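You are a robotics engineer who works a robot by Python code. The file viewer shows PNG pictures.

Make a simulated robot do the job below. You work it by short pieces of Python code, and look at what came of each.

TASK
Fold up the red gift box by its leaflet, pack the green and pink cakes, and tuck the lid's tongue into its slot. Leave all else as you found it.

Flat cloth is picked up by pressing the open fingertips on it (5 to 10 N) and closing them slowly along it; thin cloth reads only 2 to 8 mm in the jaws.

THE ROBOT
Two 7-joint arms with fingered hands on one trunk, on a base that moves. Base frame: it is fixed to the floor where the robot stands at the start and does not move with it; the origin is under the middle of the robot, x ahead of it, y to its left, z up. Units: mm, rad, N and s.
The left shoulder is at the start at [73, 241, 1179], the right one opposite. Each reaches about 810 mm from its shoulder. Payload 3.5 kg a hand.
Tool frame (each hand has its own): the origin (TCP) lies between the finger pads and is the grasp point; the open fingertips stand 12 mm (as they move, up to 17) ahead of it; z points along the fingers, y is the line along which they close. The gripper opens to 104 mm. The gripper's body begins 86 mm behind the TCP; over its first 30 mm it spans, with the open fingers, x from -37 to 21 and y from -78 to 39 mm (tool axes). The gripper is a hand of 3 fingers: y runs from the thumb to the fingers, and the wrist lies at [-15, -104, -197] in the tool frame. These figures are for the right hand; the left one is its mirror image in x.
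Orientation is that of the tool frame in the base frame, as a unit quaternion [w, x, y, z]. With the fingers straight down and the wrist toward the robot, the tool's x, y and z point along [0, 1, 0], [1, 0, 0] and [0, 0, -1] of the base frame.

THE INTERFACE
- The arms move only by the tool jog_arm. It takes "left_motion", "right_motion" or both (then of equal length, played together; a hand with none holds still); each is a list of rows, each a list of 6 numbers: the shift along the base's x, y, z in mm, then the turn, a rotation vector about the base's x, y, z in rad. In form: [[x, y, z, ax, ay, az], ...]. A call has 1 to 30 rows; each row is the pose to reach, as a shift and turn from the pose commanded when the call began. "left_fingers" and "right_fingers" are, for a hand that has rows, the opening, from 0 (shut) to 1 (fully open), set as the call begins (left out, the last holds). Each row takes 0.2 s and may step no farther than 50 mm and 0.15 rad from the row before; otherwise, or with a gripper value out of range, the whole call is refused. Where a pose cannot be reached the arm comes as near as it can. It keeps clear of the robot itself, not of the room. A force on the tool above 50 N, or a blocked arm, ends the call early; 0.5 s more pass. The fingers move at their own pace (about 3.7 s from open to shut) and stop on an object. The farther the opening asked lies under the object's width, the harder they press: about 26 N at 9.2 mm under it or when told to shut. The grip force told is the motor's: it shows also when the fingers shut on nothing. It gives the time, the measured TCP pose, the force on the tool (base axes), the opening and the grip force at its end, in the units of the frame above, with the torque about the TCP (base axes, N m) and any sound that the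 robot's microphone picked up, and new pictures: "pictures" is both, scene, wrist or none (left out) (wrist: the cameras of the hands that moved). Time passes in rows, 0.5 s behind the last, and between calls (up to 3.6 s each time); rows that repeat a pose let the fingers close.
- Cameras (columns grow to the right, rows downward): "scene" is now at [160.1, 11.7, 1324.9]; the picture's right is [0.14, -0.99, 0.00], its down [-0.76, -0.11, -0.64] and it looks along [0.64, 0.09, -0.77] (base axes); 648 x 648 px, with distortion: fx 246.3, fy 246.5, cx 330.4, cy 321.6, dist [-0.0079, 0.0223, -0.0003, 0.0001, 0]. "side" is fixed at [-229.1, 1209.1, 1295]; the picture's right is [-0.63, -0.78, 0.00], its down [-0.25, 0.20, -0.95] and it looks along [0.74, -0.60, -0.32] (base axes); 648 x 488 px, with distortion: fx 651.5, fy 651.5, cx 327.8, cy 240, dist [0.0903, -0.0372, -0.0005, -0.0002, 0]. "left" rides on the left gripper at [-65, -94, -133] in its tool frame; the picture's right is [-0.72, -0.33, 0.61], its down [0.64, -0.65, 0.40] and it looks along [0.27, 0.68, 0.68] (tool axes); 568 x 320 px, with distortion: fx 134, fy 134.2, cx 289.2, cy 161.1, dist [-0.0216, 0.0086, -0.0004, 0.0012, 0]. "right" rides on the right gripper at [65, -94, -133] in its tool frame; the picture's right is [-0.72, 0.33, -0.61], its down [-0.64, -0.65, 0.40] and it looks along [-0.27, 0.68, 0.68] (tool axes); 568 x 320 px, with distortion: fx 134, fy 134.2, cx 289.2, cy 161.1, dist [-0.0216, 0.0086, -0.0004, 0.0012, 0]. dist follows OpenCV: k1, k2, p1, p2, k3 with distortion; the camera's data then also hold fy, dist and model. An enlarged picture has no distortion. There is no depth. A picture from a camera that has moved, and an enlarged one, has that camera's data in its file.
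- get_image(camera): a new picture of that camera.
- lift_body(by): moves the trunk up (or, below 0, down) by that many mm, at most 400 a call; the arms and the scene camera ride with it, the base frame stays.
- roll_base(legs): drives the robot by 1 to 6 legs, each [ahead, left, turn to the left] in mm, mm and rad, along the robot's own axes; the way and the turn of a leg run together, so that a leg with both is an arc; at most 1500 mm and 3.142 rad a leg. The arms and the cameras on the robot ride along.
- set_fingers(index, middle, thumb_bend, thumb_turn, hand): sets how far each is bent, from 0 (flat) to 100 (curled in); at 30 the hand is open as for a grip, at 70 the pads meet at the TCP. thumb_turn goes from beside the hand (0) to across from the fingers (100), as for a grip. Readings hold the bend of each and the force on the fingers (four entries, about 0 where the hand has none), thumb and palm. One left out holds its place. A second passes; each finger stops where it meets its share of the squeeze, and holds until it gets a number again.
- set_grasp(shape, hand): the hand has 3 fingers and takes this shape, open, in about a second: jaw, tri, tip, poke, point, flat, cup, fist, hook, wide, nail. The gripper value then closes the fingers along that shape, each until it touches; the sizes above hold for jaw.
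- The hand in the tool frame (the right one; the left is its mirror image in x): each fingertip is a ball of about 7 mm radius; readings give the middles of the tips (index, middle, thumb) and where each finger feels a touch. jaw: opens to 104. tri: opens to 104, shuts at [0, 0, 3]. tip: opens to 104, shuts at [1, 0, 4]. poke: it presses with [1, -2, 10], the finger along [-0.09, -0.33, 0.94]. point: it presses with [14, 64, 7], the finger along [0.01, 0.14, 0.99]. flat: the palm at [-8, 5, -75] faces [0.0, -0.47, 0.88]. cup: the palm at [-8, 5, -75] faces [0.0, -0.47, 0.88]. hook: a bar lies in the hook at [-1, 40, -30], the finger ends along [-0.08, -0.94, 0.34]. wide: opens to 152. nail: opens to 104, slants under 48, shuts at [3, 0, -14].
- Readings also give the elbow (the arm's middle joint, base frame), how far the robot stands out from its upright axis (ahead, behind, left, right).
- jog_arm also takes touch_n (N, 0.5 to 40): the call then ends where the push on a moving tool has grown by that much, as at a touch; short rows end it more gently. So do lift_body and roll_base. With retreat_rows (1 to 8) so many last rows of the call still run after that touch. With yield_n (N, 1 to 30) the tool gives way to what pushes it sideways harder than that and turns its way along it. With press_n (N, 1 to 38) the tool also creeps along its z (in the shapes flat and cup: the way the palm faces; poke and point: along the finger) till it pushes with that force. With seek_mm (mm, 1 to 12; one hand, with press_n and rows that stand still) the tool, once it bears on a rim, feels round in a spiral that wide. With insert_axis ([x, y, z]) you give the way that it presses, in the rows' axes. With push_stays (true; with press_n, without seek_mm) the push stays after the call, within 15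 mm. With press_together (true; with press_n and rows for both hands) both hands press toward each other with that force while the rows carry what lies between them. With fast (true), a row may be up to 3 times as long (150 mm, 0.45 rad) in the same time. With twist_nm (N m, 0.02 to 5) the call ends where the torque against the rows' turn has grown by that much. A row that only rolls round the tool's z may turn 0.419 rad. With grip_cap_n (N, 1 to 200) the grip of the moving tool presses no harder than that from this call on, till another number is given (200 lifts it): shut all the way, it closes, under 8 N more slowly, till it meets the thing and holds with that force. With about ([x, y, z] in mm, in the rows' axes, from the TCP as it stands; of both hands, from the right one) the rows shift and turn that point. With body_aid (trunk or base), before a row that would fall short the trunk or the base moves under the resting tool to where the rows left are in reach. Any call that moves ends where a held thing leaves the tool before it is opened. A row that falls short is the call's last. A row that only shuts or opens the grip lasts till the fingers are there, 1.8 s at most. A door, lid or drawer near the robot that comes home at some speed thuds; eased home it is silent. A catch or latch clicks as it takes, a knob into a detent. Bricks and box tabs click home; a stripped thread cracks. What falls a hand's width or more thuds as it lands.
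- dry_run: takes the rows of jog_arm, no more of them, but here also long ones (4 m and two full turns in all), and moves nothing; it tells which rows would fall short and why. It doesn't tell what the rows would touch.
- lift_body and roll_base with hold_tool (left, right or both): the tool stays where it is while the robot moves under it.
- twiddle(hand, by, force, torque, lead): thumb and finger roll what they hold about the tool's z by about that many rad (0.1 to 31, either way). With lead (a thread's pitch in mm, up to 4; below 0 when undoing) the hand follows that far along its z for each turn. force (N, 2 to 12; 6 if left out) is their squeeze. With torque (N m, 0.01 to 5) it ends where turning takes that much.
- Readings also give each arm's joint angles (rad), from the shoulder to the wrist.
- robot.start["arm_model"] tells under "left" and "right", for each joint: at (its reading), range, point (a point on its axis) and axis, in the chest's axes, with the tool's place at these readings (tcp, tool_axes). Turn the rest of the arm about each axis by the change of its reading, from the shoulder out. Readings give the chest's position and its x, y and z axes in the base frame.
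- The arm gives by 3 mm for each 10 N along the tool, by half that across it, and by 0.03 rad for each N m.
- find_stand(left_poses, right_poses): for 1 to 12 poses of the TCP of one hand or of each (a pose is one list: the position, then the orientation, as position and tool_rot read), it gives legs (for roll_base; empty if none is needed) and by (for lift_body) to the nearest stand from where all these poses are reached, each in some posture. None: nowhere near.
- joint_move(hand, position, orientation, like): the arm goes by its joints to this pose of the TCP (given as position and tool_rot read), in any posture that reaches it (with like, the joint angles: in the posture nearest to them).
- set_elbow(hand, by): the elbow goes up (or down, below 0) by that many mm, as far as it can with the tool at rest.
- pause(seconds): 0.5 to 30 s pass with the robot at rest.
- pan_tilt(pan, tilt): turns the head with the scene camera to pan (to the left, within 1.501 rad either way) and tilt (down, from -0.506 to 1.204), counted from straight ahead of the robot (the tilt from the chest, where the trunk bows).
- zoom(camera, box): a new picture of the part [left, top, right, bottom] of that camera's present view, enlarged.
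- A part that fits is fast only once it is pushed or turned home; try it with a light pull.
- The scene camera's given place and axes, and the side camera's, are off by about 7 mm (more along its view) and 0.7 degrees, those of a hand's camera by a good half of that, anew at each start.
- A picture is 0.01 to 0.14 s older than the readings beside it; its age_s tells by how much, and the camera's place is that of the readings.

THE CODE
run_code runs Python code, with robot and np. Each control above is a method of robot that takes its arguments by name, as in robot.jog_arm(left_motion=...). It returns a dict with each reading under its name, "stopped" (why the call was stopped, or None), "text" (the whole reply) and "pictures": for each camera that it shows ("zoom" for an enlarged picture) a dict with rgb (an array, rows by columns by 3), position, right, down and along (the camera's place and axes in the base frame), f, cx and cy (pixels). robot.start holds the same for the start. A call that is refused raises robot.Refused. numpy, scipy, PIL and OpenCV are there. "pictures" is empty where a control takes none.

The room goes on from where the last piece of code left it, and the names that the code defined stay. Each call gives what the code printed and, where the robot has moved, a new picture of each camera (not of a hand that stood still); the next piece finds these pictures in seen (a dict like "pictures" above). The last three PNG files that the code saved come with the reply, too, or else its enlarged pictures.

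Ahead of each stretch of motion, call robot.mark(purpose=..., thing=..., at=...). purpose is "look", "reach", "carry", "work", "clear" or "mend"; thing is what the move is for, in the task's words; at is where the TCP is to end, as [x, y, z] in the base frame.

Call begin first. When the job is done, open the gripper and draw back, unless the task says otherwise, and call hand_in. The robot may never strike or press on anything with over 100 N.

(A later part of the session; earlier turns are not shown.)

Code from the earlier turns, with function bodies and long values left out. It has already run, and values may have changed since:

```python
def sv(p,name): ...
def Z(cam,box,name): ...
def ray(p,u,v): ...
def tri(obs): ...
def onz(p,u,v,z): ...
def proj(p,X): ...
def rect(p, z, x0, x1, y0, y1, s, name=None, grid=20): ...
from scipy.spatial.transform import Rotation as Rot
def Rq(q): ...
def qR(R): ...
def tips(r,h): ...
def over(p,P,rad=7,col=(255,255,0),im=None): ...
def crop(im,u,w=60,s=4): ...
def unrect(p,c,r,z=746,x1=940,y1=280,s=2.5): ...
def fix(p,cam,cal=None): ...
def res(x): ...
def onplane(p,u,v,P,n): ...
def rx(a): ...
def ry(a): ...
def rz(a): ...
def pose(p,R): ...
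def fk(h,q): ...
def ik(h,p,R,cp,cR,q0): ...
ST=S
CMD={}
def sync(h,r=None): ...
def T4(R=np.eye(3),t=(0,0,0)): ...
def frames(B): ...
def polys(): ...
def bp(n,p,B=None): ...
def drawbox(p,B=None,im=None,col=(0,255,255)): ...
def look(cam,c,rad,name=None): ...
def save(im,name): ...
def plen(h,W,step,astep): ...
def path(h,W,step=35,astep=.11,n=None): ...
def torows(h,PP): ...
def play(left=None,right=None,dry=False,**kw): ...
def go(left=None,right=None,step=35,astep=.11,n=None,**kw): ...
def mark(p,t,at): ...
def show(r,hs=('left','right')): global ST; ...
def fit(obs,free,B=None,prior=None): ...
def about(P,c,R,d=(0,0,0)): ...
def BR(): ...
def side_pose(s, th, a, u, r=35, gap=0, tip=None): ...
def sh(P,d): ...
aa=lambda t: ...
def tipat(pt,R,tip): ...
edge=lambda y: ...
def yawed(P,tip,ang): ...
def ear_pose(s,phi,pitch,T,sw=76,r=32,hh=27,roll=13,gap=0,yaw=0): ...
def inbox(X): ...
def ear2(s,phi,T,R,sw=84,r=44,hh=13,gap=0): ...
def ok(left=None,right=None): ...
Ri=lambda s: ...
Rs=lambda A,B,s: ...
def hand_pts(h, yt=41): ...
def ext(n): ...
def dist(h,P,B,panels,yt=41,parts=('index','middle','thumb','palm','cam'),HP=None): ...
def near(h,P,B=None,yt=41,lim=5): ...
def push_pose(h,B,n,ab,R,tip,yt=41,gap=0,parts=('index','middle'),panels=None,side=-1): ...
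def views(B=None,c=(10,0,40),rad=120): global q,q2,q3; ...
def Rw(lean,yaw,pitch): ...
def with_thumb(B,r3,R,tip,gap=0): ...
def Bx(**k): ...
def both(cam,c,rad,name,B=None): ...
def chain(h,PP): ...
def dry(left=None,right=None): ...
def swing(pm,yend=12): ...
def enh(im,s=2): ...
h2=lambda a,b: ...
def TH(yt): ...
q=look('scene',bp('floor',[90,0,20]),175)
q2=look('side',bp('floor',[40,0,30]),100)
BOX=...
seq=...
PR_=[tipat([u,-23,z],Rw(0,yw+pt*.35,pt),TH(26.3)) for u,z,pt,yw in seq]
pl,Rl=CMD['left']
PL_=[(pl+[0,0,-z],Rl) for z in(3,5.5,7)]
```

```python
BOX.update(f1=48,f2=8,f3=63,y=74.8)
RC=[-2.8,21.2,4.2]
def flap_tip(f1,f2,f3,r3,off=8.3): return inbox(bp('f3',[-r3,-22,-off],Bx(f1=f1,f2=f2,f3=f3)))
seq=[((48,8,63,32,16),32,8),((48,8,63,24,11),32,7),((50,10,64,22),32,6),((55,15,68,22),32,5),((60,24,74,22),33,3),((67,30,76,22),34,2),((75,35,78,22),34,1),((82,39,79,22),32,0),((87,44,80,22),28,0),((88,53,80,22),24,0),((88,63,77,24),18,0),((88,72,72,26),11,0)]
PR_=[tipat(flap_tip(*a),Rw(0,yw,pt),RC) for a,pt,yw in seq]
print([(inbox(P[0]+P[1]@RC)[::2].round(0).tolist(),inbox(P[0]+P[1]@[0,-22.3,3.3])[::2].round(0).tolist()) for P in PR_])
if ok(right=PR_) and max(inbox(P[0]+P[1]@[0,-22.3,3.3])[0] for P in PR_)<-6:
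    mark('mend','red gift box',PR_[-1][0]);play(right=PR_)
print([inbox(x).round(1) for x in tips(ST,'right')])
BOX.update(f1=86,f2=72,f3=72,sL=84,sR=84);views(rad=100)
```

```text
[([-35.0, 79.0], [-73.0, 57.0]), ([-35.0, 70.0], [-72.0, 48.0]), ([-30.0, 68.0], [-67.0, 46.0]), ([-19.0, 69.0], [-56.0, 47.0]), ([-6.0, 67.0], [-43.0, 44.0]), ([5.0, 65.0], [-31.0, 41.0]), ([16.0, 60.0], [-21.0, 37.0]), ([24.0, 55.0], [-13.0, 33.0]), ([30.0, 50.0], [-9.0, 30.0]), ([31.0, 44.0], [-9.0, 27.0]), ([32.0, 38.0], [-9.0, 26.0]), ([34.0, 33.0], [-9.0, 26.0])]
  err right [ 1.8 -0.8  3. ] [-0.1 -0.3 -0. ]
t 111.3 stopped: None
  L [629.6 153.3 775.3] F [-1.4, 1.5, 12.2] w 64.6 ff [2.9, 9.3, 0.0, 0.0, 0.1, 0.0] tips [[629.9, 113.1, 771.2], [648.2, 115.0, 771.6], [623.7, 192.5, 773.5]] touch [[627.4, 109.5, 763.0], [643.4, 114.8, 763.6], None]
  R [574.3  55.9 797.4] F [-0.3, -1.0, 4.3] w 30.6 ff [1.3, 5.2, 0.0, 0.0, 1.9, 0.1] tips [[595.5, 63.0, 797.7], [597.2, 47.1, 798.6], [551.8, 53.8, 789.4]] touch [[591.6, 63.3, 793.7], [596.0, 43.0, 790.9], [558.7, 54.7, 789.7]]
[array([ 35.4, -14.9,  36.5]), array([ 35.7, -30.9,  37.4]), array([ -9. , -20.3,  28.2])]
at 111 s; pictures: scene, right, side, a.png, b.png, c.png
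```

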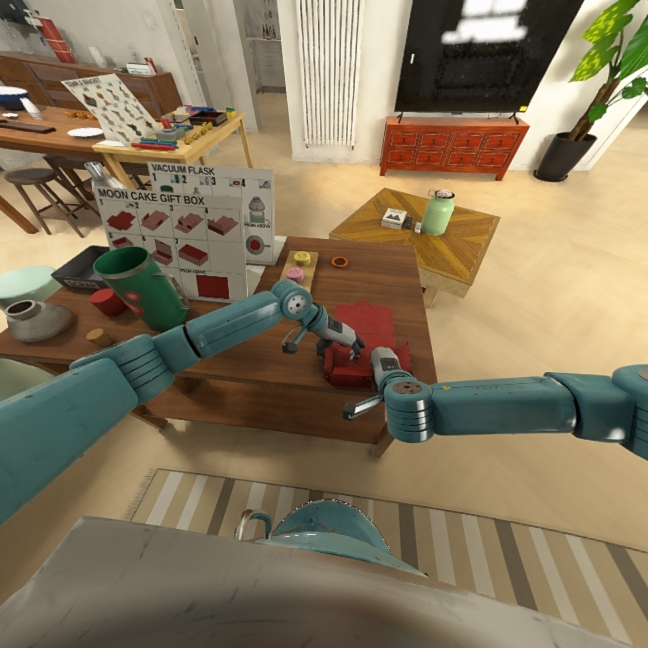

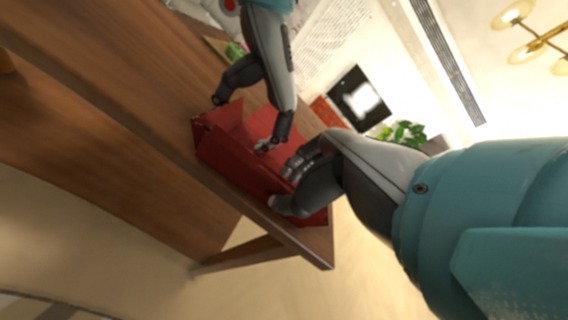

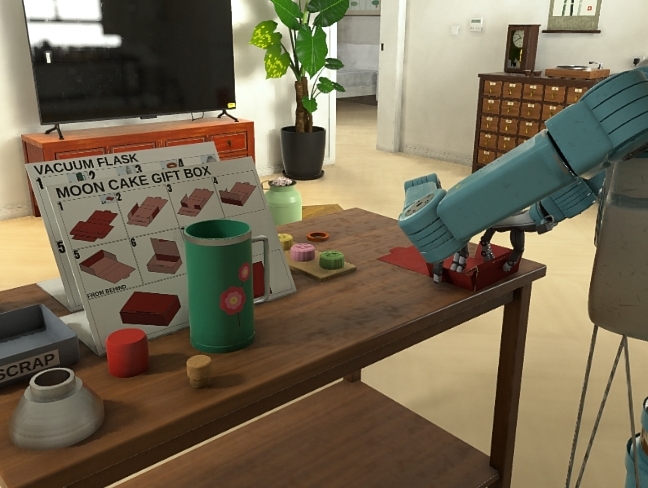

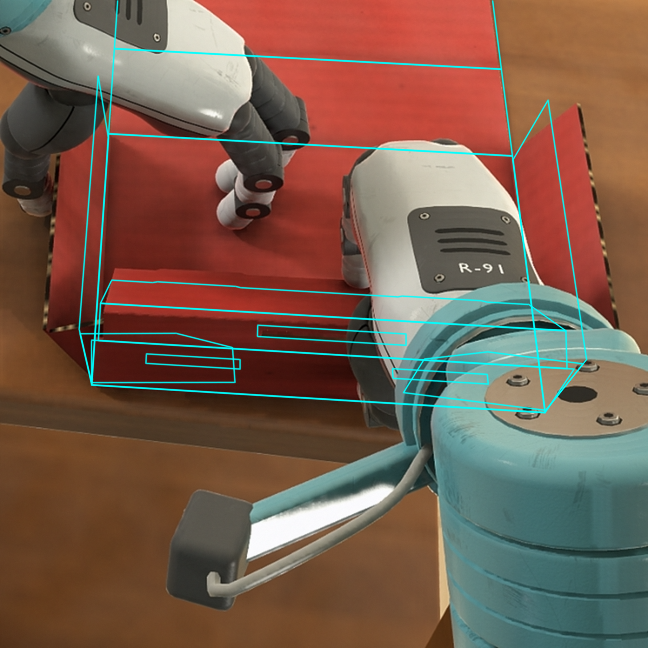

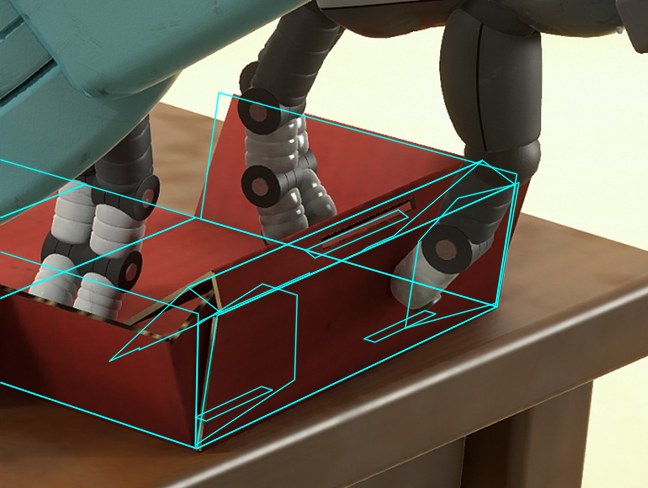

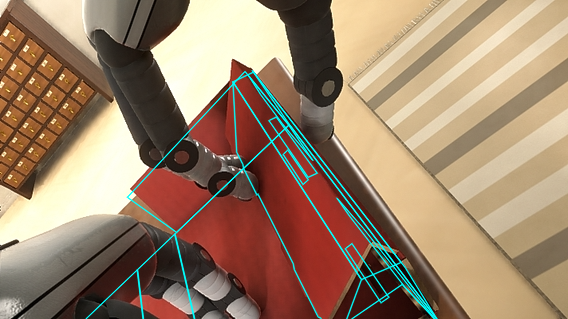

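```python
BOX=fit([(q2,'f1',(0,86),(201,447)),(q2,'f1',(-44,86),(216,316)),(q2,'f3',(0,84),(214,274)),(q2,'sL',(.5,45),(174,339)),(q2,'sR',(114,-45),(232,96)),(q,'sR',(114,-45),(579,104)),(q,'sL',(.5,45),(45,328)),(q,'f3',(-42.8,81),(114,269)),(q,'floor',(116,-86.5),(515,158))],['x','y','yaw','f1','f2','f3','sL','sR'],Bx(f2=25,f3=120,sL=62,sR=62))
RT=[.4,-22.3,3.3];RIx=[5.3,21.4,4]
seq=((-9,-23,29,0,3,17),(-9,-26,32,0,8,23),(-9,-30,35,0,13,29),(-9.5,-35,37,0,19,34),(-10,-41,38,1,26,37),(-10,-48,39,2,33,39),(-10,-55,39,4,40,40),(-10,-62,39,6,47,40),(-10,-68,39,8,54,40),(-10,-73,39,10,60,40),(-10,-76,38,13,65,38),(-10,-78,36,15,67,36))
PR_=[tipat(s[:3],Rw(*s[3:]),RT) for s in seq]
print([(inbox(P[0]+P[1]@RIx).round(0).tolist(),inbox(P[0]+P[1]@[-11,21,4.5])[::2].round(0).tolist()) for P in PR_])
print(np.linalg.norm(np.diff(np.array([[0]*6]+torows('right',PR_))[:,3:],axis=0),axis=1).round(3))
if ok(right=PR_):
    mark('mend','red gift box',PR_[-1][0]);play(right=PR_,right_fingers=.31)
print([inbox(x).round(1) for x in tips(ST,'right')],ST['right_joint angles'],ST['right_fingertips'])
BOX.update(f1=85,f2=20,f3=66);views(rad=100)
```

```text
{'x': 559.3, 'y': 73.9, 'yaw': 5.0, 'f1': 86.0, 'f2': 23.3, 'f3': 110.5, 'sL': 66.0, 'sR': 68.6} res [-0.7 -0.1  0.9 -0.6 -0.1 -1.5 -0.5 -1.1  1.8 -1.4 -0.9  0.3 -0.3  1.1
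 -0.2 -0.  -0.6 -1.3]
[([33.0, -16.0, 41.0], [33.0, 41.0]), ([30.0, -16.0, 48.0], [33.0, 48.0]), ([27.0, -17.0, 56.0], [31.0, 55.0]), ([24.0, -18.0, 61.0], [29.0, 60.0]), ([19.0, -21.0, 64.0], [26.0, 64.0]), ([15.0, -25.0, 67.0], [24.0, 67.0]), ([11.0, -29.0, 68.0], [21.0, 68.0]), ([7.0, -34.0, 68.0], [18.0, 69.0]), ([2.0, -38.0, 69.0], [15.0, 70.0]), ([-2.0, -41.0, 68.0], [12.0, 70.0]), ([-6.0, -42.0, 66.0], [9.0, 69.0]), ([-7.0, -43.0, 63.0], [7.0, 66.0])]
[0.118 0.136 0.136 0.136 0.14  0.133 0.132 0.128 0.128 0.111 0.102 0.054]
  err right [0.4 0.3 1.3] [-0.  -0.2 -0.3]
t 114.1 stopped: None
  L [629.8 153.4 775.7] F [-1.5, 2.3, 12.6] w 65.0 ff [8.9, 4.0, 0.0, 0.0, 0.0, 0.0] tips [[631.1, 112.4, 770.1], [648.5, 114.1, 770.7], [623.7, 192.6, 773.7]] touch [[628.7, 108.7, 762.8], [644.2, 115.2, 762.4], None]
  R [557.6  10.4 815.5] F [-1.0, 1.2, 1.0] w 32.8 ff [0.0, 0.6, 0.1, 0.0, 1.0, 0.1] tips [[555.6, 30.5, 825.2], [570.6, 25.6, 829.0], [557.0, -5.6, 797.7]] touch [None, [578.3, 27.8, 823.7], [565.2, -5.7, 792.5]]
[array([ -7.5, -42.9,  64. ]), array([  7. , -49.1,  67.8]), array([ -9.3, -79. ,  36.5])] [1.47, 0.867, -2.309, 1.799, -2.026, -0.639, 2.852] [[5.9, 21.3, 3.8], [-10.4, 21.4, 4.1], [-0.2, -23.7, 3.4]]
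at 114 s; pictures: scene, right, side, a.png, b.png, c.png
```

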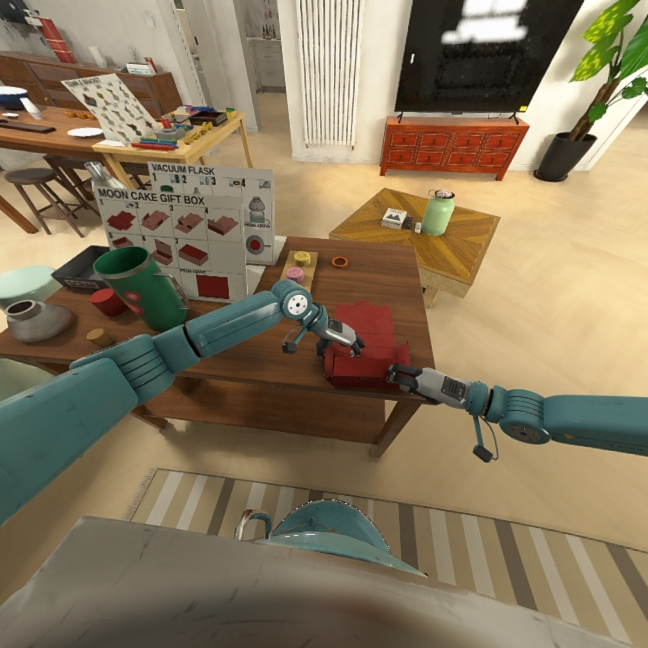

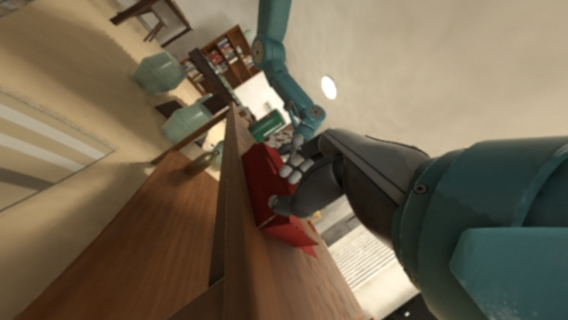

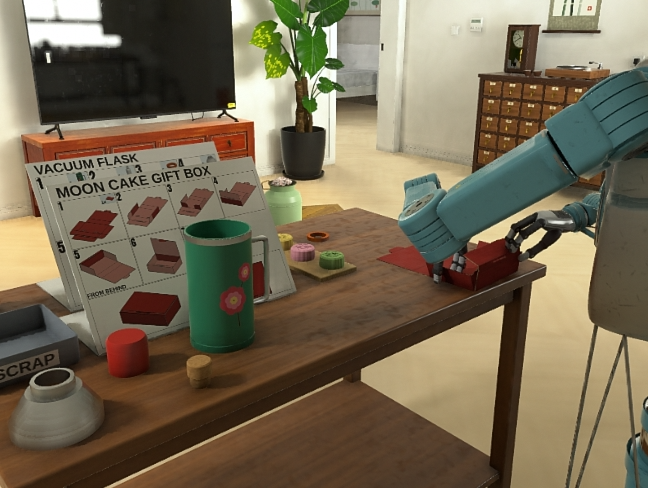

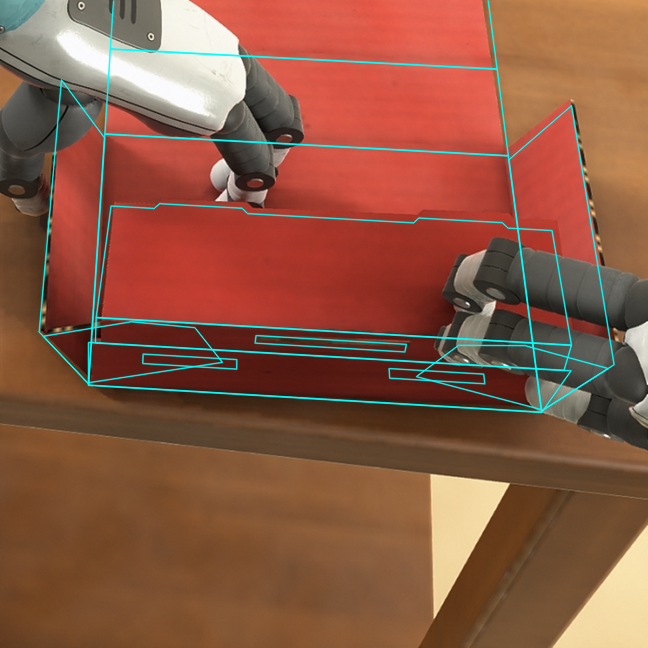

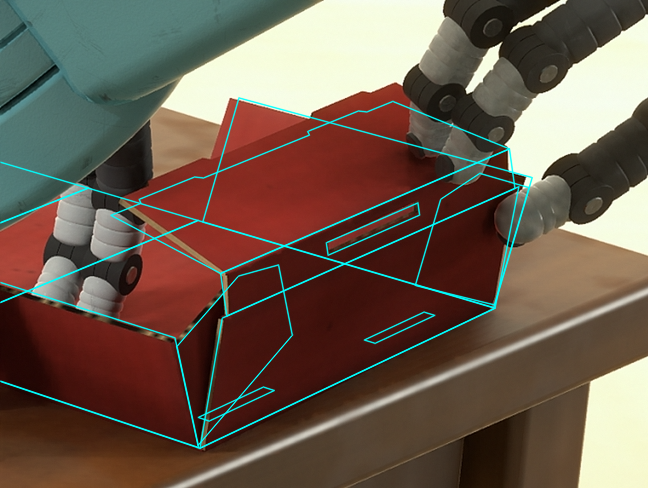

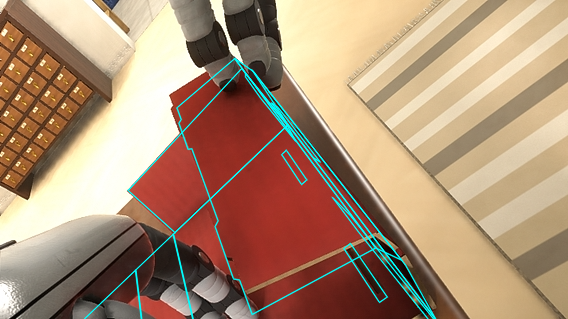

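```python
RIx=[5.9,21.3,3.8];RT=[0,-52,2.5]
seq=((-6.5,-47,63,15,69,31),(-6,-52,63,15,73,27),(-5.5,-55,63,15,80,24),(-5,-55,63,15,87,23),(-4.5,-54,63,15,94,23),(-4,-49,63,15,98,23),(-3.5,-42,63,15,99,23),(-3,-35,63,15,99,23),(-3,-30,63,15,99,23))
PR_=[tipat(s[:3],Rw(*s[3:]),RIx) for s in seq]
print([inbox(P[0]+P[1]@RT).round(0).tolist() for P in PR_])
nxt=[tipat(s[:3],Rw(*s[3:]),RIx) for s in((0,-29,61,10,99,20),(4,-27,58,5,99,17),(7,-26,55,0,99,14),(8,-26,52,-3,99,13))]
print(dry(right=PR_+nxt));chain('right',(PR_+nxt)[::2])
```

```text
[[-14.0, -108.0, 23.0], [-11.0, -117.0, 28.0], [-4.0, -122.0, 34.0], [4.0, -123.0, 37.0], [13.0, -121.0, 39.0], [18.0, -115.0, 40.0], [20.0, -108.0, 41.0], [20.0, -101.0, 41.0], [20.0, -96.0, 41.0]]
right hand would fall short: row 4, 5, 6, 7, 8, 9, 10, 11, 12, 13 (row 4: joint 3, 7 at its end (1 is at the shoulder); short by 5.0 mm and 0.157 rad; another posture of the arm reaches the last pose; with body_aid the robot looks for a place from which the rows are in reach)
[ 1.56  0.87 -2.35  1.84 -2.01 -0.54  2.87] 0.1 0.13 [ 407. -347. 1125.]
[ 1.78  0.75 -2.55  1.85 -2.07 -0.46  2.98] 10.3 0.02 [ 435. -324. 1170.]
[ 1.81  0.67 -2.55  1.85 -2.19 -0.4   2.98] 49.0 0.02 [ 449. -306. 1177.]
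[ 1.82  0.62 -2.55  1.85 -2.2  -0.38  2.98] 59.1 0.02 [ 459. -291. 1181.]
[ 1.82  0.58 -2.55  1.84 -2.17 -0.39  2.98] 55.0 0.02 [ 464. -282. 1183.]
[ 1.87  0.51 -2.55  1.89 -1.98 -0.23  2.98] 81.2 0.02 [ 474. -263. 1196.]
[ 1.89  0.45 -2.55  1.91 -1.84 -0.15  2.98] 103.8 0.02 [ 480. -248. 1202.]
at 114 s; pictures: scene, side
```

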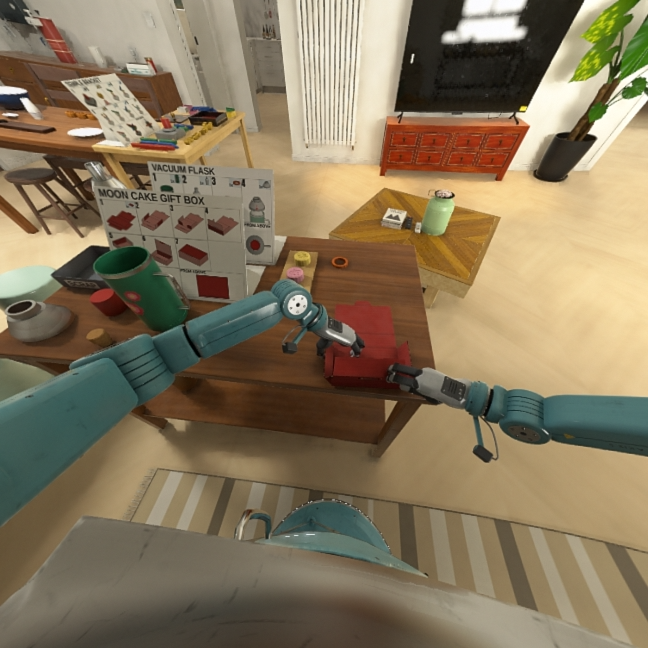

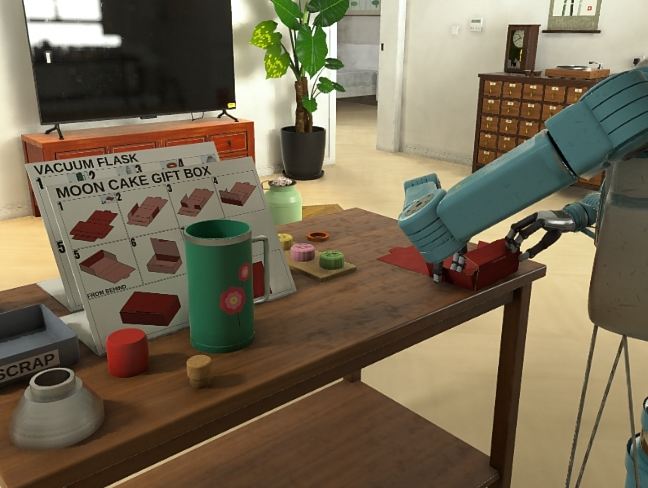

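```python
def mkpath(keys,tip,astep=.11,step=8):
    out=[];prev=(inbox(CMD['right'][0]+CMD['right'][1]@np.array(tip)),CMD['right'][1])
    for k in keys:
        cur=(np.array(k[:3],float),Rw(*k[3:]));n=int(np.ceil(max(np.linalg.norm(cur[0]-prev[0])/step,Rot.from_matrix(cur[1]@prev[1].T).magnitude()/astep,1)))
        out+=[tipat(prev[0]+(cur[0]-prev[0])*s,Rs(prev[1],cur[1],s),tip) for s in np.arange(1,n+1)/n];prev=cur
    return out
for y1,l1 in((67,15),(67,5),(60,15),(60,5),(52,8)):
  for pm in(20,15,10,5):
    PR_=mkpath([(-6,-55,63,l1,y1,pm),(-5,-55,63,l1,85,pm),(-4.5,-54,63,10,96,21),(-3,-30,63,10,98,22),(8,-26,52,-3,98,13)],RIx)
    print(y1,l1,pm,len(PR_),dry(right=PR_)[:120])
```

```text
67 15 20 15 right hand would fall short: row 6, 7, 8, 9, 10, 11, 12, 13, 14, 15 (row 6: joint 3, 7 at its end (1 is at the shoulder)
67 15 15 17 every row is in reach
67 15 10 18 every row is in reach
67 15 5 19 every row is in reach
67 5 20 16 right hand would fall short: row 5, 6, 7, 8, 9, 10, 11, 12, 13, 14, 15, 16 (row 5: joint 3, 7 at its end (1 is at the sh
67 5 15 18 every row is in reach
67 5 10 18 every row is in reach
67 5 5 20 every row is in reach
60 15 20 16 every row is in reach
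60 15 15 18 every row is in reach
60 15 10 19 every row is in reach
60 15 5 21 every row is in reach
60 5 20 17 every row is in reach
60 5 15 19 every row is in reach
60 5 10 20 every row is in reach
60 5 5 21 every row is in reach
52 8 20 20 every row is in reach
52 8 15 21 every row is in reach
52 8 10 22 every row is in reach
52 8 5 24 every row is in reach
at 114 s; pictures: scene, side
```

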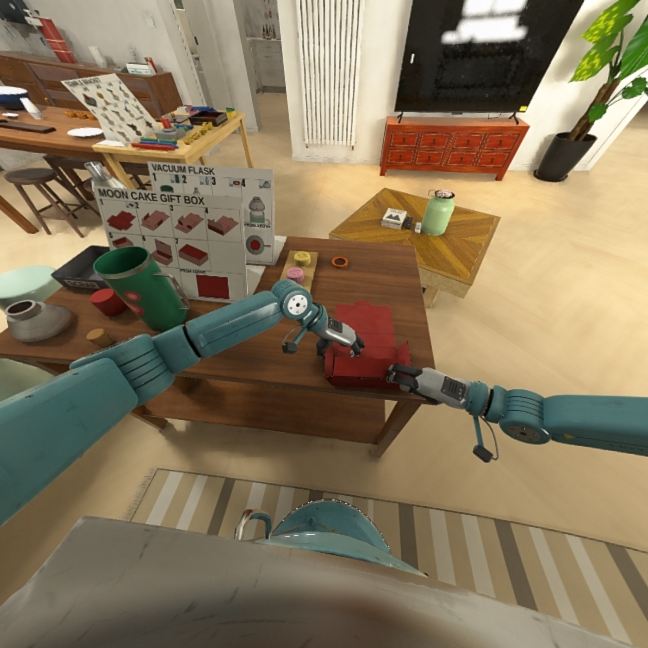

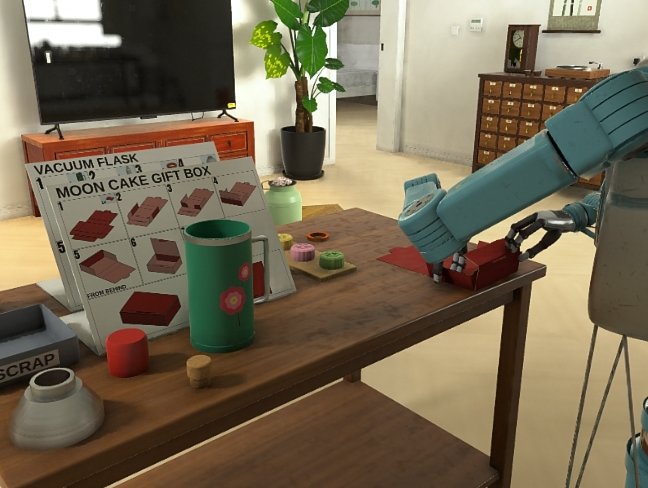

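```python
PR_=mkpath([(-6,-51,61.5,14,63,12),(-5.5,-52,61.5,14,85,12),(-5,-53,61.5,13,96,21)],RIx)
print([inbox(P[0]+P[1]@RT).round(0).tolist() for P in PR_])
if ok(right=PR_):
    mark('mend','red gift box',PR_[-1][0])
    show(robot.set_fingers(thumb_bend=36,hand='right'),['right']);play(right=PR_)
print([inbox(x).round(1) for x in tips(ST,'right')],ST['right_joint angles'],ST['right_fingertips'])
BOX.update(f1=85,f2=25,f3=70);views(rad=100)
```

```text
[[-19.0, -106.0, 23.0], [-22.0, -111.0, 29.0], [-26.0, -115.0, 35.0], [-29.0, -118.0, 41.0], [-23.0, -120.0, 43.0], [-16.0, -122.0, 45.0], [-9.0, -124.0, 46.0], [-3.0, -124.0, 48.0], [3.0, -124.0, 45.0], [8.0, -122.0, 43.0], [13.0, -121.0, 40.0]]
t 115.1 stopped: None left_mean force=[-1.57, 1.89, 12.83] right_mean force=[-0.72, 0.22, 0.29]
  R [558.5  10.6 815.3] F [0.2, -0.1, -0.3] w 58.7 ff [0.0, 0.6, 0.0, 0.1, 0.0, 0.0] tips [[556.5, 30.7, 825.0], [571.6, 25.8, 828.8], [559.3, -27.4, 780.9]] touch [None, [578.8, 27.4, 824.0], None]
  err right [-0.4 -0.3  0.9] [ 0.1 -0.1  0.1]
t 118.6 stopped: None
  L [629.8 153.3 775.7] F [-1.6, 1.6, 12.6] w 65.0 ff [8.1, 4.5, 0.0, 0.0, 0.0, 0.0] tips [[632.5, 113.2, 770.7], [647.7, 114.2, 770.6], [623.8, 192.5, 773.8]] touch [[629.0, 109.2, 763.1], [644.2, 113.1, 762.0], None]
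  R [5.691e+02 7.000e-01 8.214e+02] F [-0.7, -0.1, 0.7] w 58.2 ff [1.7, 0.0, 0.0, 0.0, 0.1, 0.0] tips [[558.5, 20.4, 823.6], [573.8, 23.8, 829.2], [587.4, -42.9, 803.1]] touch [[555.5, 24.1, 815.5], None, None]
[array([ -5.5, -53.3,  62.4]), array([ 10. , -51.2,  68. ]), array([  17.8, -118.7,   41.9])] [1.361, 0.859, -1.772, 1.656, -0.663, 0.646, 1.304] [[5.9, 21.3, 3.8], [-10.6, 22.3, 2.1], [-5.1, -50.3, 3.2]]
at 119 s; pictures: scene, right, side, a.png, b.png, c.png
```

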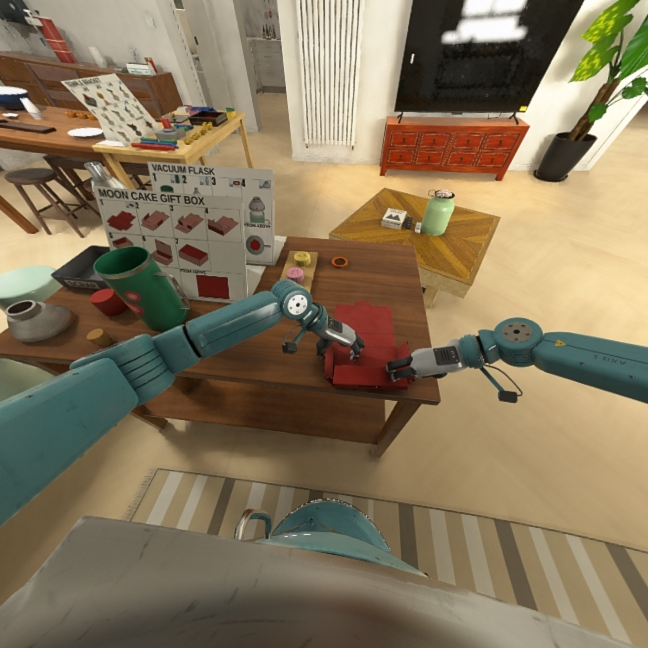

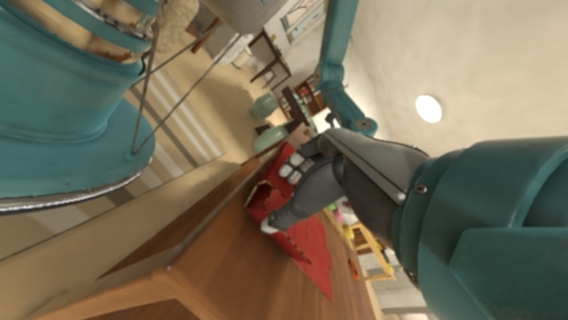

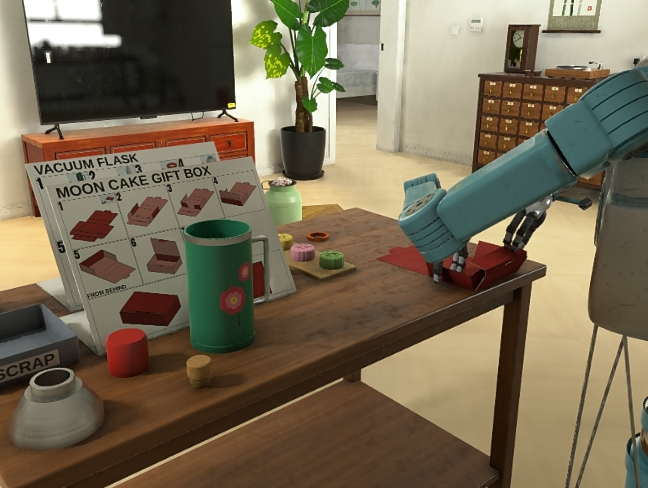

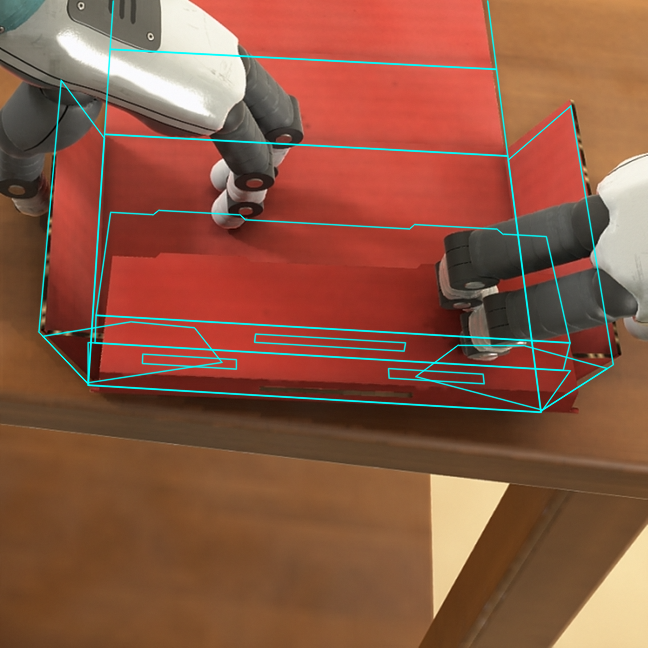

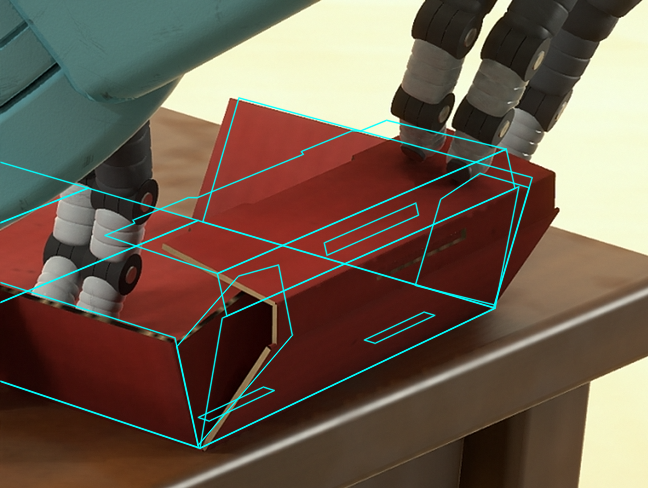

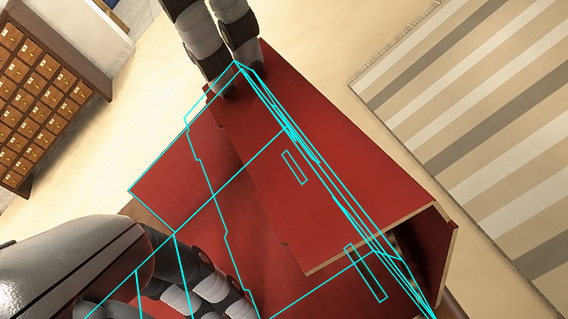

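```python
RMx=[-10.8,21.8,3.5];RT=[-4,-50.5,3]
def strip_tip(f1,f2,v,r2=10.5,off=9): return list(inbox(bp('f2',[-r2,v,-off],Bx(f1=f1,f2=f2))))
keys=[(-6,-51,70,12,97,18),(-22,-51,68,11,98,16),(-36,-51,60,10,99,15),(-47,-51,47,10,100,14),(*strip_tip(47,22,-51,off=11),10,100,14),
 (*strip_tip(58,24,-51),10,102,15),(*strip_tip(70,27,-51),10,104,16),(*strip_tip(78,30,-51),10,106,17),(*strip_tip(84,32,-51),10,107,17)]
PR_=mkpath(keys,RMx,step=13)
print([(inbox(P[0]+P[1]@RMx)[::2].round(0).tolist(),inbox(P[0]+P[1]@RT).round(0).tolist()) for P in PR_])
if ok(right=PR_):
    mark('mend','red gift box',PR_[-1][0]);play(right=PR_)
print([inbox(x).round(1) for x in tips(ST,'right')],ST['right_joint angles'],ST['right_fingertips'])
BOX.update(f1=84,f2=32,f3=60);views(rad=100)
```

```text
[([3.0, 68.0], [9.0, -120.0, 45.0]), ([-6.0, 70.0], [0.0, -120.0, 49.0]), ([-14.0, 69.0], [-8.0, -121.0, 49.0]), ([-22.0, 68.0], [-15.0, -121.0, 49.0]), ([-29.0, 64.0], [-22.0, -121.0, 46.0]), ([-36.0, 60.0], [-29.0, -121.0, 43.0]), ([-41.0, 54.0], [-34.0, -121.0, 37.0]), ([-47.0, 47.0], [-39.0, -121.0, 31.0]), ([-44.0, 38.0], [-36.0, -121.0, 22.0]), ([-39.0, 42.0], [-29.0, -121.0, 26.0]), ([-34.0, 46.0], [-23.0, -121.0, 30.0]), ([-23.0, 53.0], [-9.0, -120.0, 35.0]), ([-14.0, 56.0], [1.0, -119.0, 38.0]), ([-8.0, 57.0], [9.0, -119.0, 39.0])]
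  err right [1.8 1.1 0. ] [ 0.2 -0.1  0.1]
t 121.9 stopped: None
  L [629.9 153.3 775.7] F [-1.0, 1.5, 12.9] w 65.0 ff [8.2, 4.6, 0.0, 0.0, 0.0, 0.1] tips [[632.6, 113.2, 770.7], [647.8, 114.2, 770.6], [623.9, 192.5, 773.8]] touch [[628.8, 108.1, 763.9], [644.6, 114.2, 761.5], None]
  R [ 5.563e+02 -8.000e-01  8.147e+02] F [0.2, -0.9, -0.5] w 59.2 ff [0.0, 1.0, 0.0, 0.1, 0.0, 0.0] tips [[542.5, 16.8, 815.2], [557.5, 24.1, 818.0], [582.0, -43.3, 800.0]] touch [None, [563.9, 25.6, 815.2], None]
[array([-21.8, -55.4,  54. ]), array([ -6.1, -49.5,  56.8]), array([  12.4, -118.8,   38.8])] [1.443, 0.778, -1.845, 1.602, -0.735, 0.798, 1.342] [[5.9, 21.3, 3.8], [-11.0, 22.2, 4.1], [-5.0, -51.5, 3.3]]
at 122 s; pictures: scene, right, side, a.png, b.png, c.png
```

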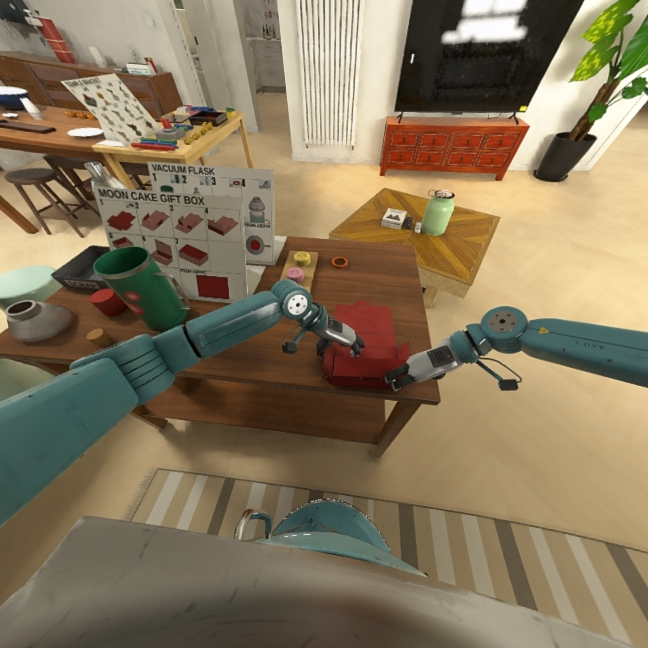

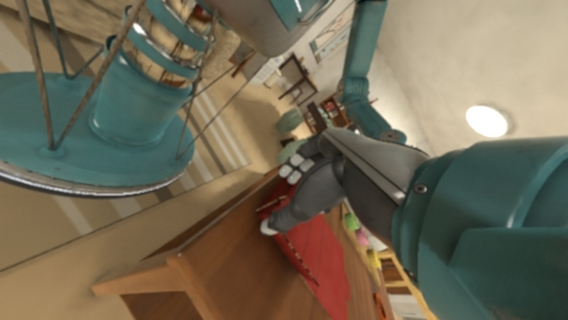

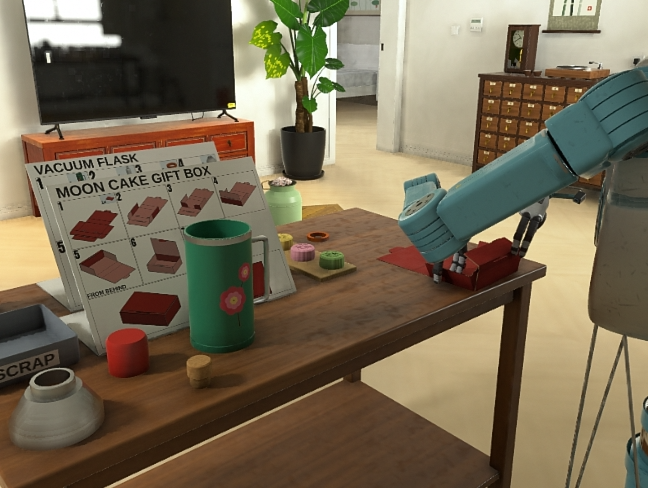

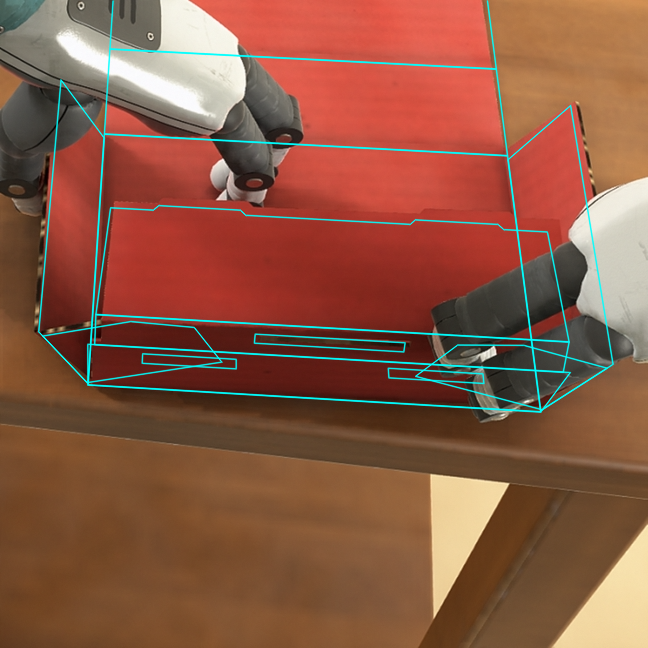

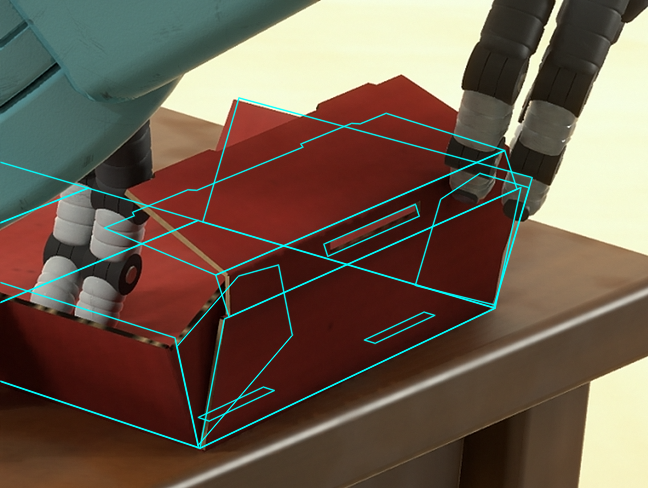

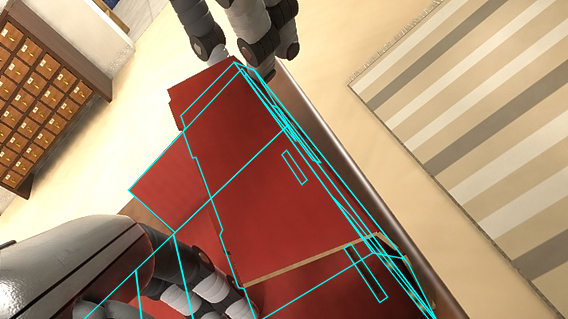

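```python
P0=CMD['right']
PR_=[sh(P0,[0,v,0]) for v in(5,11,16,20,22.5)]
mark('mend','red gift box',PR_[-1][0])
if ok(right=PR_):
    play(right=PR_);show(robot.set_fingers(thumb_bend=59,hand='left'))
print([inbox(x).round(1) for x in tips(ST,'right')],[inbox(x).round(1) for x in tips(ST,'left')])
BOX.update(f1=85,f2=14,f3=62,sL=88,sR=88);views(rad=100)
```

```text
err right [1.  0.7 0.7] [ 0.2 -0.1  0.1]
t 123.4 stopped: None
  L [629.9 153.3 775.7] F [-1.0, 2.0, 12.6] w 65.0 ff [8.2, 4.6, 0.0, 0.0, 0.1, 0.0] tips [[632.6, 113.2, 770.7], [647.8, 114.2, 770.6], [623.9, 192.5, 773.8]] touch [[629.1, 109.4, 763.2], [644.1, 113.7, 762.6], None]
  R [553.5  21.2 815.4] F [-1.5, -1.1, 0.2] w 58.0 ff [0.0, 1.0, 0.1, 0.1, 0.6, 0.0] tips [[539.7, 38.8, 815.9], [554.5, 44.6, 819.5], [578.2, -21.4, 801.2]] touch [None, [560.4, 45.4, 817.5], [577.2, -14.5, 802.1]]
t 124.7 stopped: None left_mean force=[-1.46, 3.68, 13.31] right_mean force=[-0.56, -0.98, 0.26]
  L [629.1 156.2 775.1] F [-2.1, 5.0, 14.1] w 43.4 ff [3.4, 8.6, 0.0, 0.1, 6.6, 0.1] tips [[631.3, 113.8, 768.8], [647.4, 115.8, 770.3], [624.9, 172.2, 772.9]] touch [[627.4, 110.0, 762.6], [643.7, 116.0, 761.9], [625.5, 165.4, 772.5]]
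  R [552.6  21.5 813.9] F [-1.5, -0.9, -0.5] w 60.6 ff [0.0, 0.6, 0.0, 0.1, 0.1, 0.1] tips [[538.8, 39.2, 814.4], [553.5, 45.7, 818.5], [577.0, -22.6, 800.2]] touch [None, [559.5, 45.7, 816.0], None]
[array([-23.5, -32.8,  53.2]), array([ -8.3, -27.6,  57.3]), array([  9.2, -97.7,  39. ])] [array([75.1, 33.5,  7.6]), array([91.4, 34.1,  9.1]), array([73.9, 92.2, 11.7])]
at 125 s; pictures: scene, right, left, side, a.png, b.png, c.png
```

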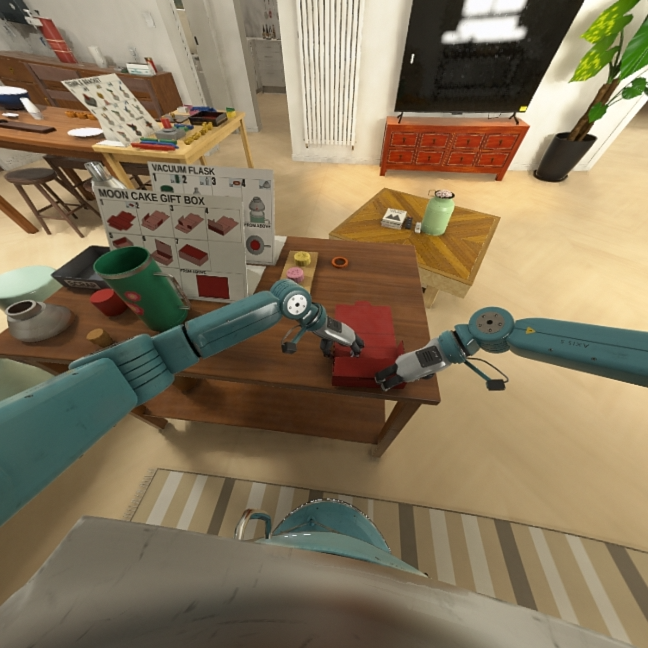

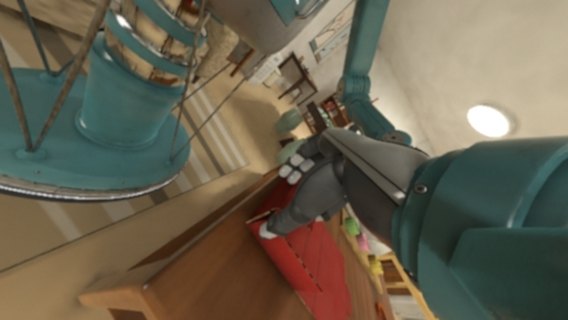

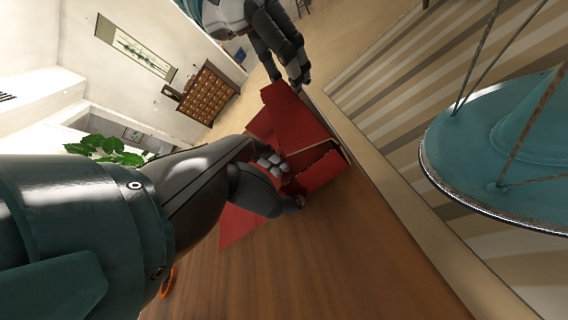

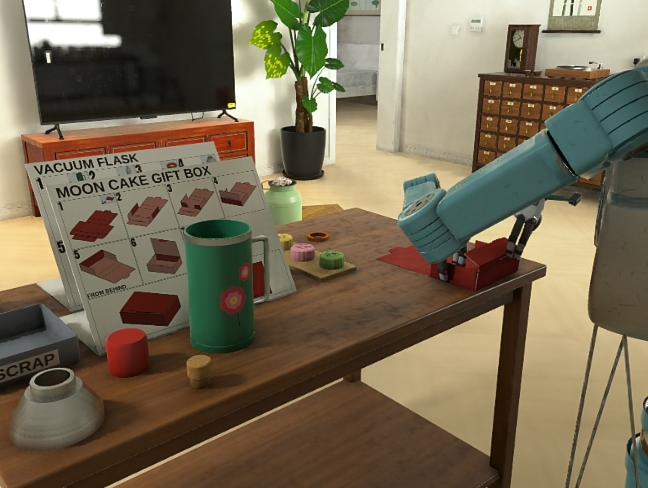

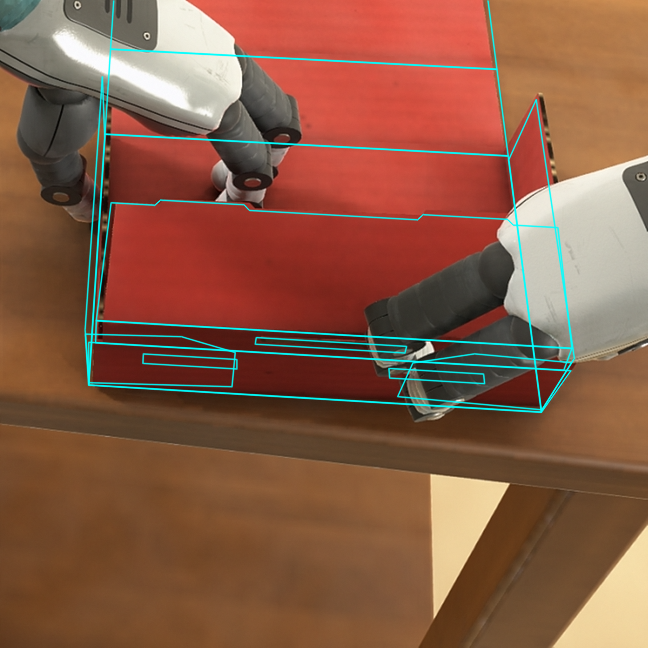

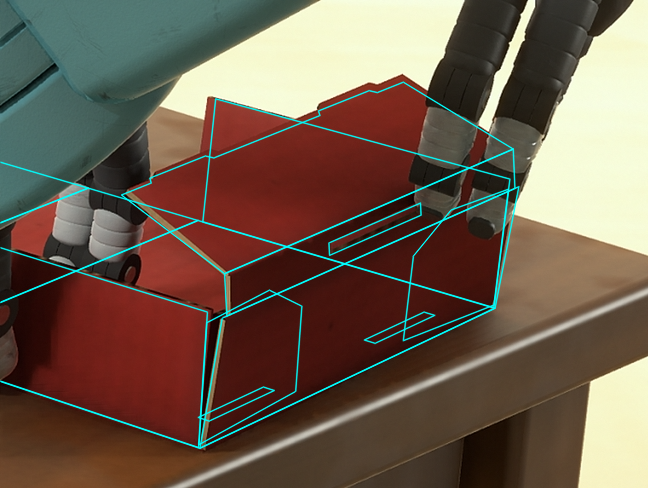

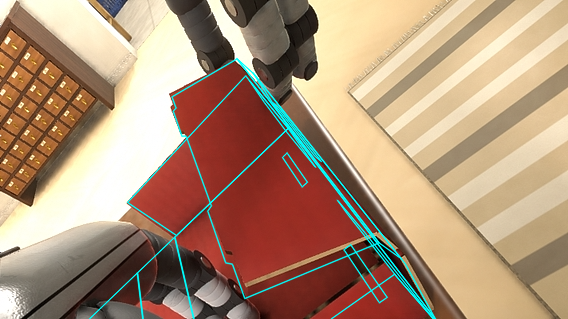

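```python
keys=[(*strip_tip(f1,f2,-26,r2,off),l,y,pt) for f1,f2,r2,off,l,y,pt in((88,16,13,7.2,10,107,17),(90,25,12.5,7.5,9,106,17),(90,38,12,8,8,105,17),(90,52,12,8.5,6,104,16),(90,66,11.5,9,3,103,15),(90,78,11.5,9.3,0,102,14),(90,86,11,9.3,-3,101,13),(90,91,11,9,-6,100,12))]
PR_=[tipat(k[:3],Rw(*k[3:]),RMx) for k in keys]
print([(inbox(P[0]+P[1]@RMx)[::2].round(0).tolist(),inbox(P[0]+P[1]@RIx)[::2].round(0).tolist(),inbox(P[0]+P[1]@[-5,-51,3]).round(0).tolist()) for P in PR_])
mark('work','red gift box',PR_[-1][0])
if ok(right=PR_):
    play(right=PR_[:3]);show(robot.set_fingers(thumb_bend=58,hand='left'))
print([inbox(x).round(1) for x in tips(ST,'right')],[inbox(x).round(1) for x in tips(ST,'left')])
BOX.update(f1=90,f2=38,f3=60);views(rad=100)
```

```text
[([-5.0, 58.0], [-21.0, 55.0], [13.0, -94.0, 40.0]), ([-2.0, 58.0], [-17.0, 56.0], [15.0, -95.0, 40.0]), ([1.0, 58.0], [-15.0, 56.0], [16.0, -95.0, 40.0]), ([4.0, 58.0], [-12.0, 56.0], [18.0, -95.0, 40.0]), ([7.0, 57.0], [-9.0, 56.0], [18.0, -96.0, 39.0]), ([9.0, 55.0], [-7.0, 55.0], [18.0, -96.0, 38.0]), ([10.0, 54.0], [-6.0, 54.0], [17.0, -97.0, 38.0]), ([11.0, 53.0], [-5.0, 54.0], [16.0, -97.0, 38.0])]
  err right [-0.9  0.4 -0.7] [0.1 0.  0.1]
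t 126.0 stopped: None
  L [629.2 156.1 775.1] F [-1.6, 5.3, 13.0] w 43.4 ff [3.1, 8.7, 0.0, 0.0, 6.6, 0.1] tips [[631.4, 113.7, 768.8], [647.6, 115.7, 770.3], [625.0, 172.1, 772.9]] touch [[628.1, 109.1, 762.1], [643.5, 115.3, 761.2], [625.4, 165.7, 773.0]]
  R [559.6  24.3 815.2] F [-2.1, -1.6, 0.6] w 59.0 ff [0.0, 1.8, 0.1, 0.0, 0.0, 0.1] tips [[546.4, 42.4, 816.2], [561.5, 47.2, 819.2], [581.5, -21.1, 798.7]] touch [None, [566.4, 49.9, 815.5], None]
t 127.4 stopped: None left_mean force=[0.08, 2.55, 12.46] right_mean force=[-1.66, -1.96, -0.08]
  L [629.7 154.8 773.9] F [-0.6, 1.9, 12.0] w 51.8 ff [8.9, 3.1, 0.1, 0.0, 0.1, 0.0] tips [[631.9, 112.4, 767.7], [647.0, 115.0, 769.9], [625.1, 178.7, 771.3]] touch [[628.4, 109.3, 761.3], [643.4, 115.2, 761.5], None]
  R [561.7  23.6 815.5] F [-2.1, -2.1, 0.1] w 56.9 ff [0.0, 2.3, 0.0, 0.0, 1.4, 0.0] tips [[548.5, 41.7, 816.6], [563.1, 47.8, 819.6], [583.3, -19.7, 801.4]] touch [None, [568.6, 49.8, 815.5], [582.3, -13.0, 800.7]]
[array([-13.6, -31.1,  55.4]), array([  1.5, -26.3,  58.4]), array([ 15.7, -95.4,  40.2])] [array([75.6, 32. ,  6.5]), array([90.9, 33.3,  8.7]), array([74.6, 98.7, 10.1])]
at 127 s; pictures: scene, right, left, side, a.png, b.png, c.png
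```

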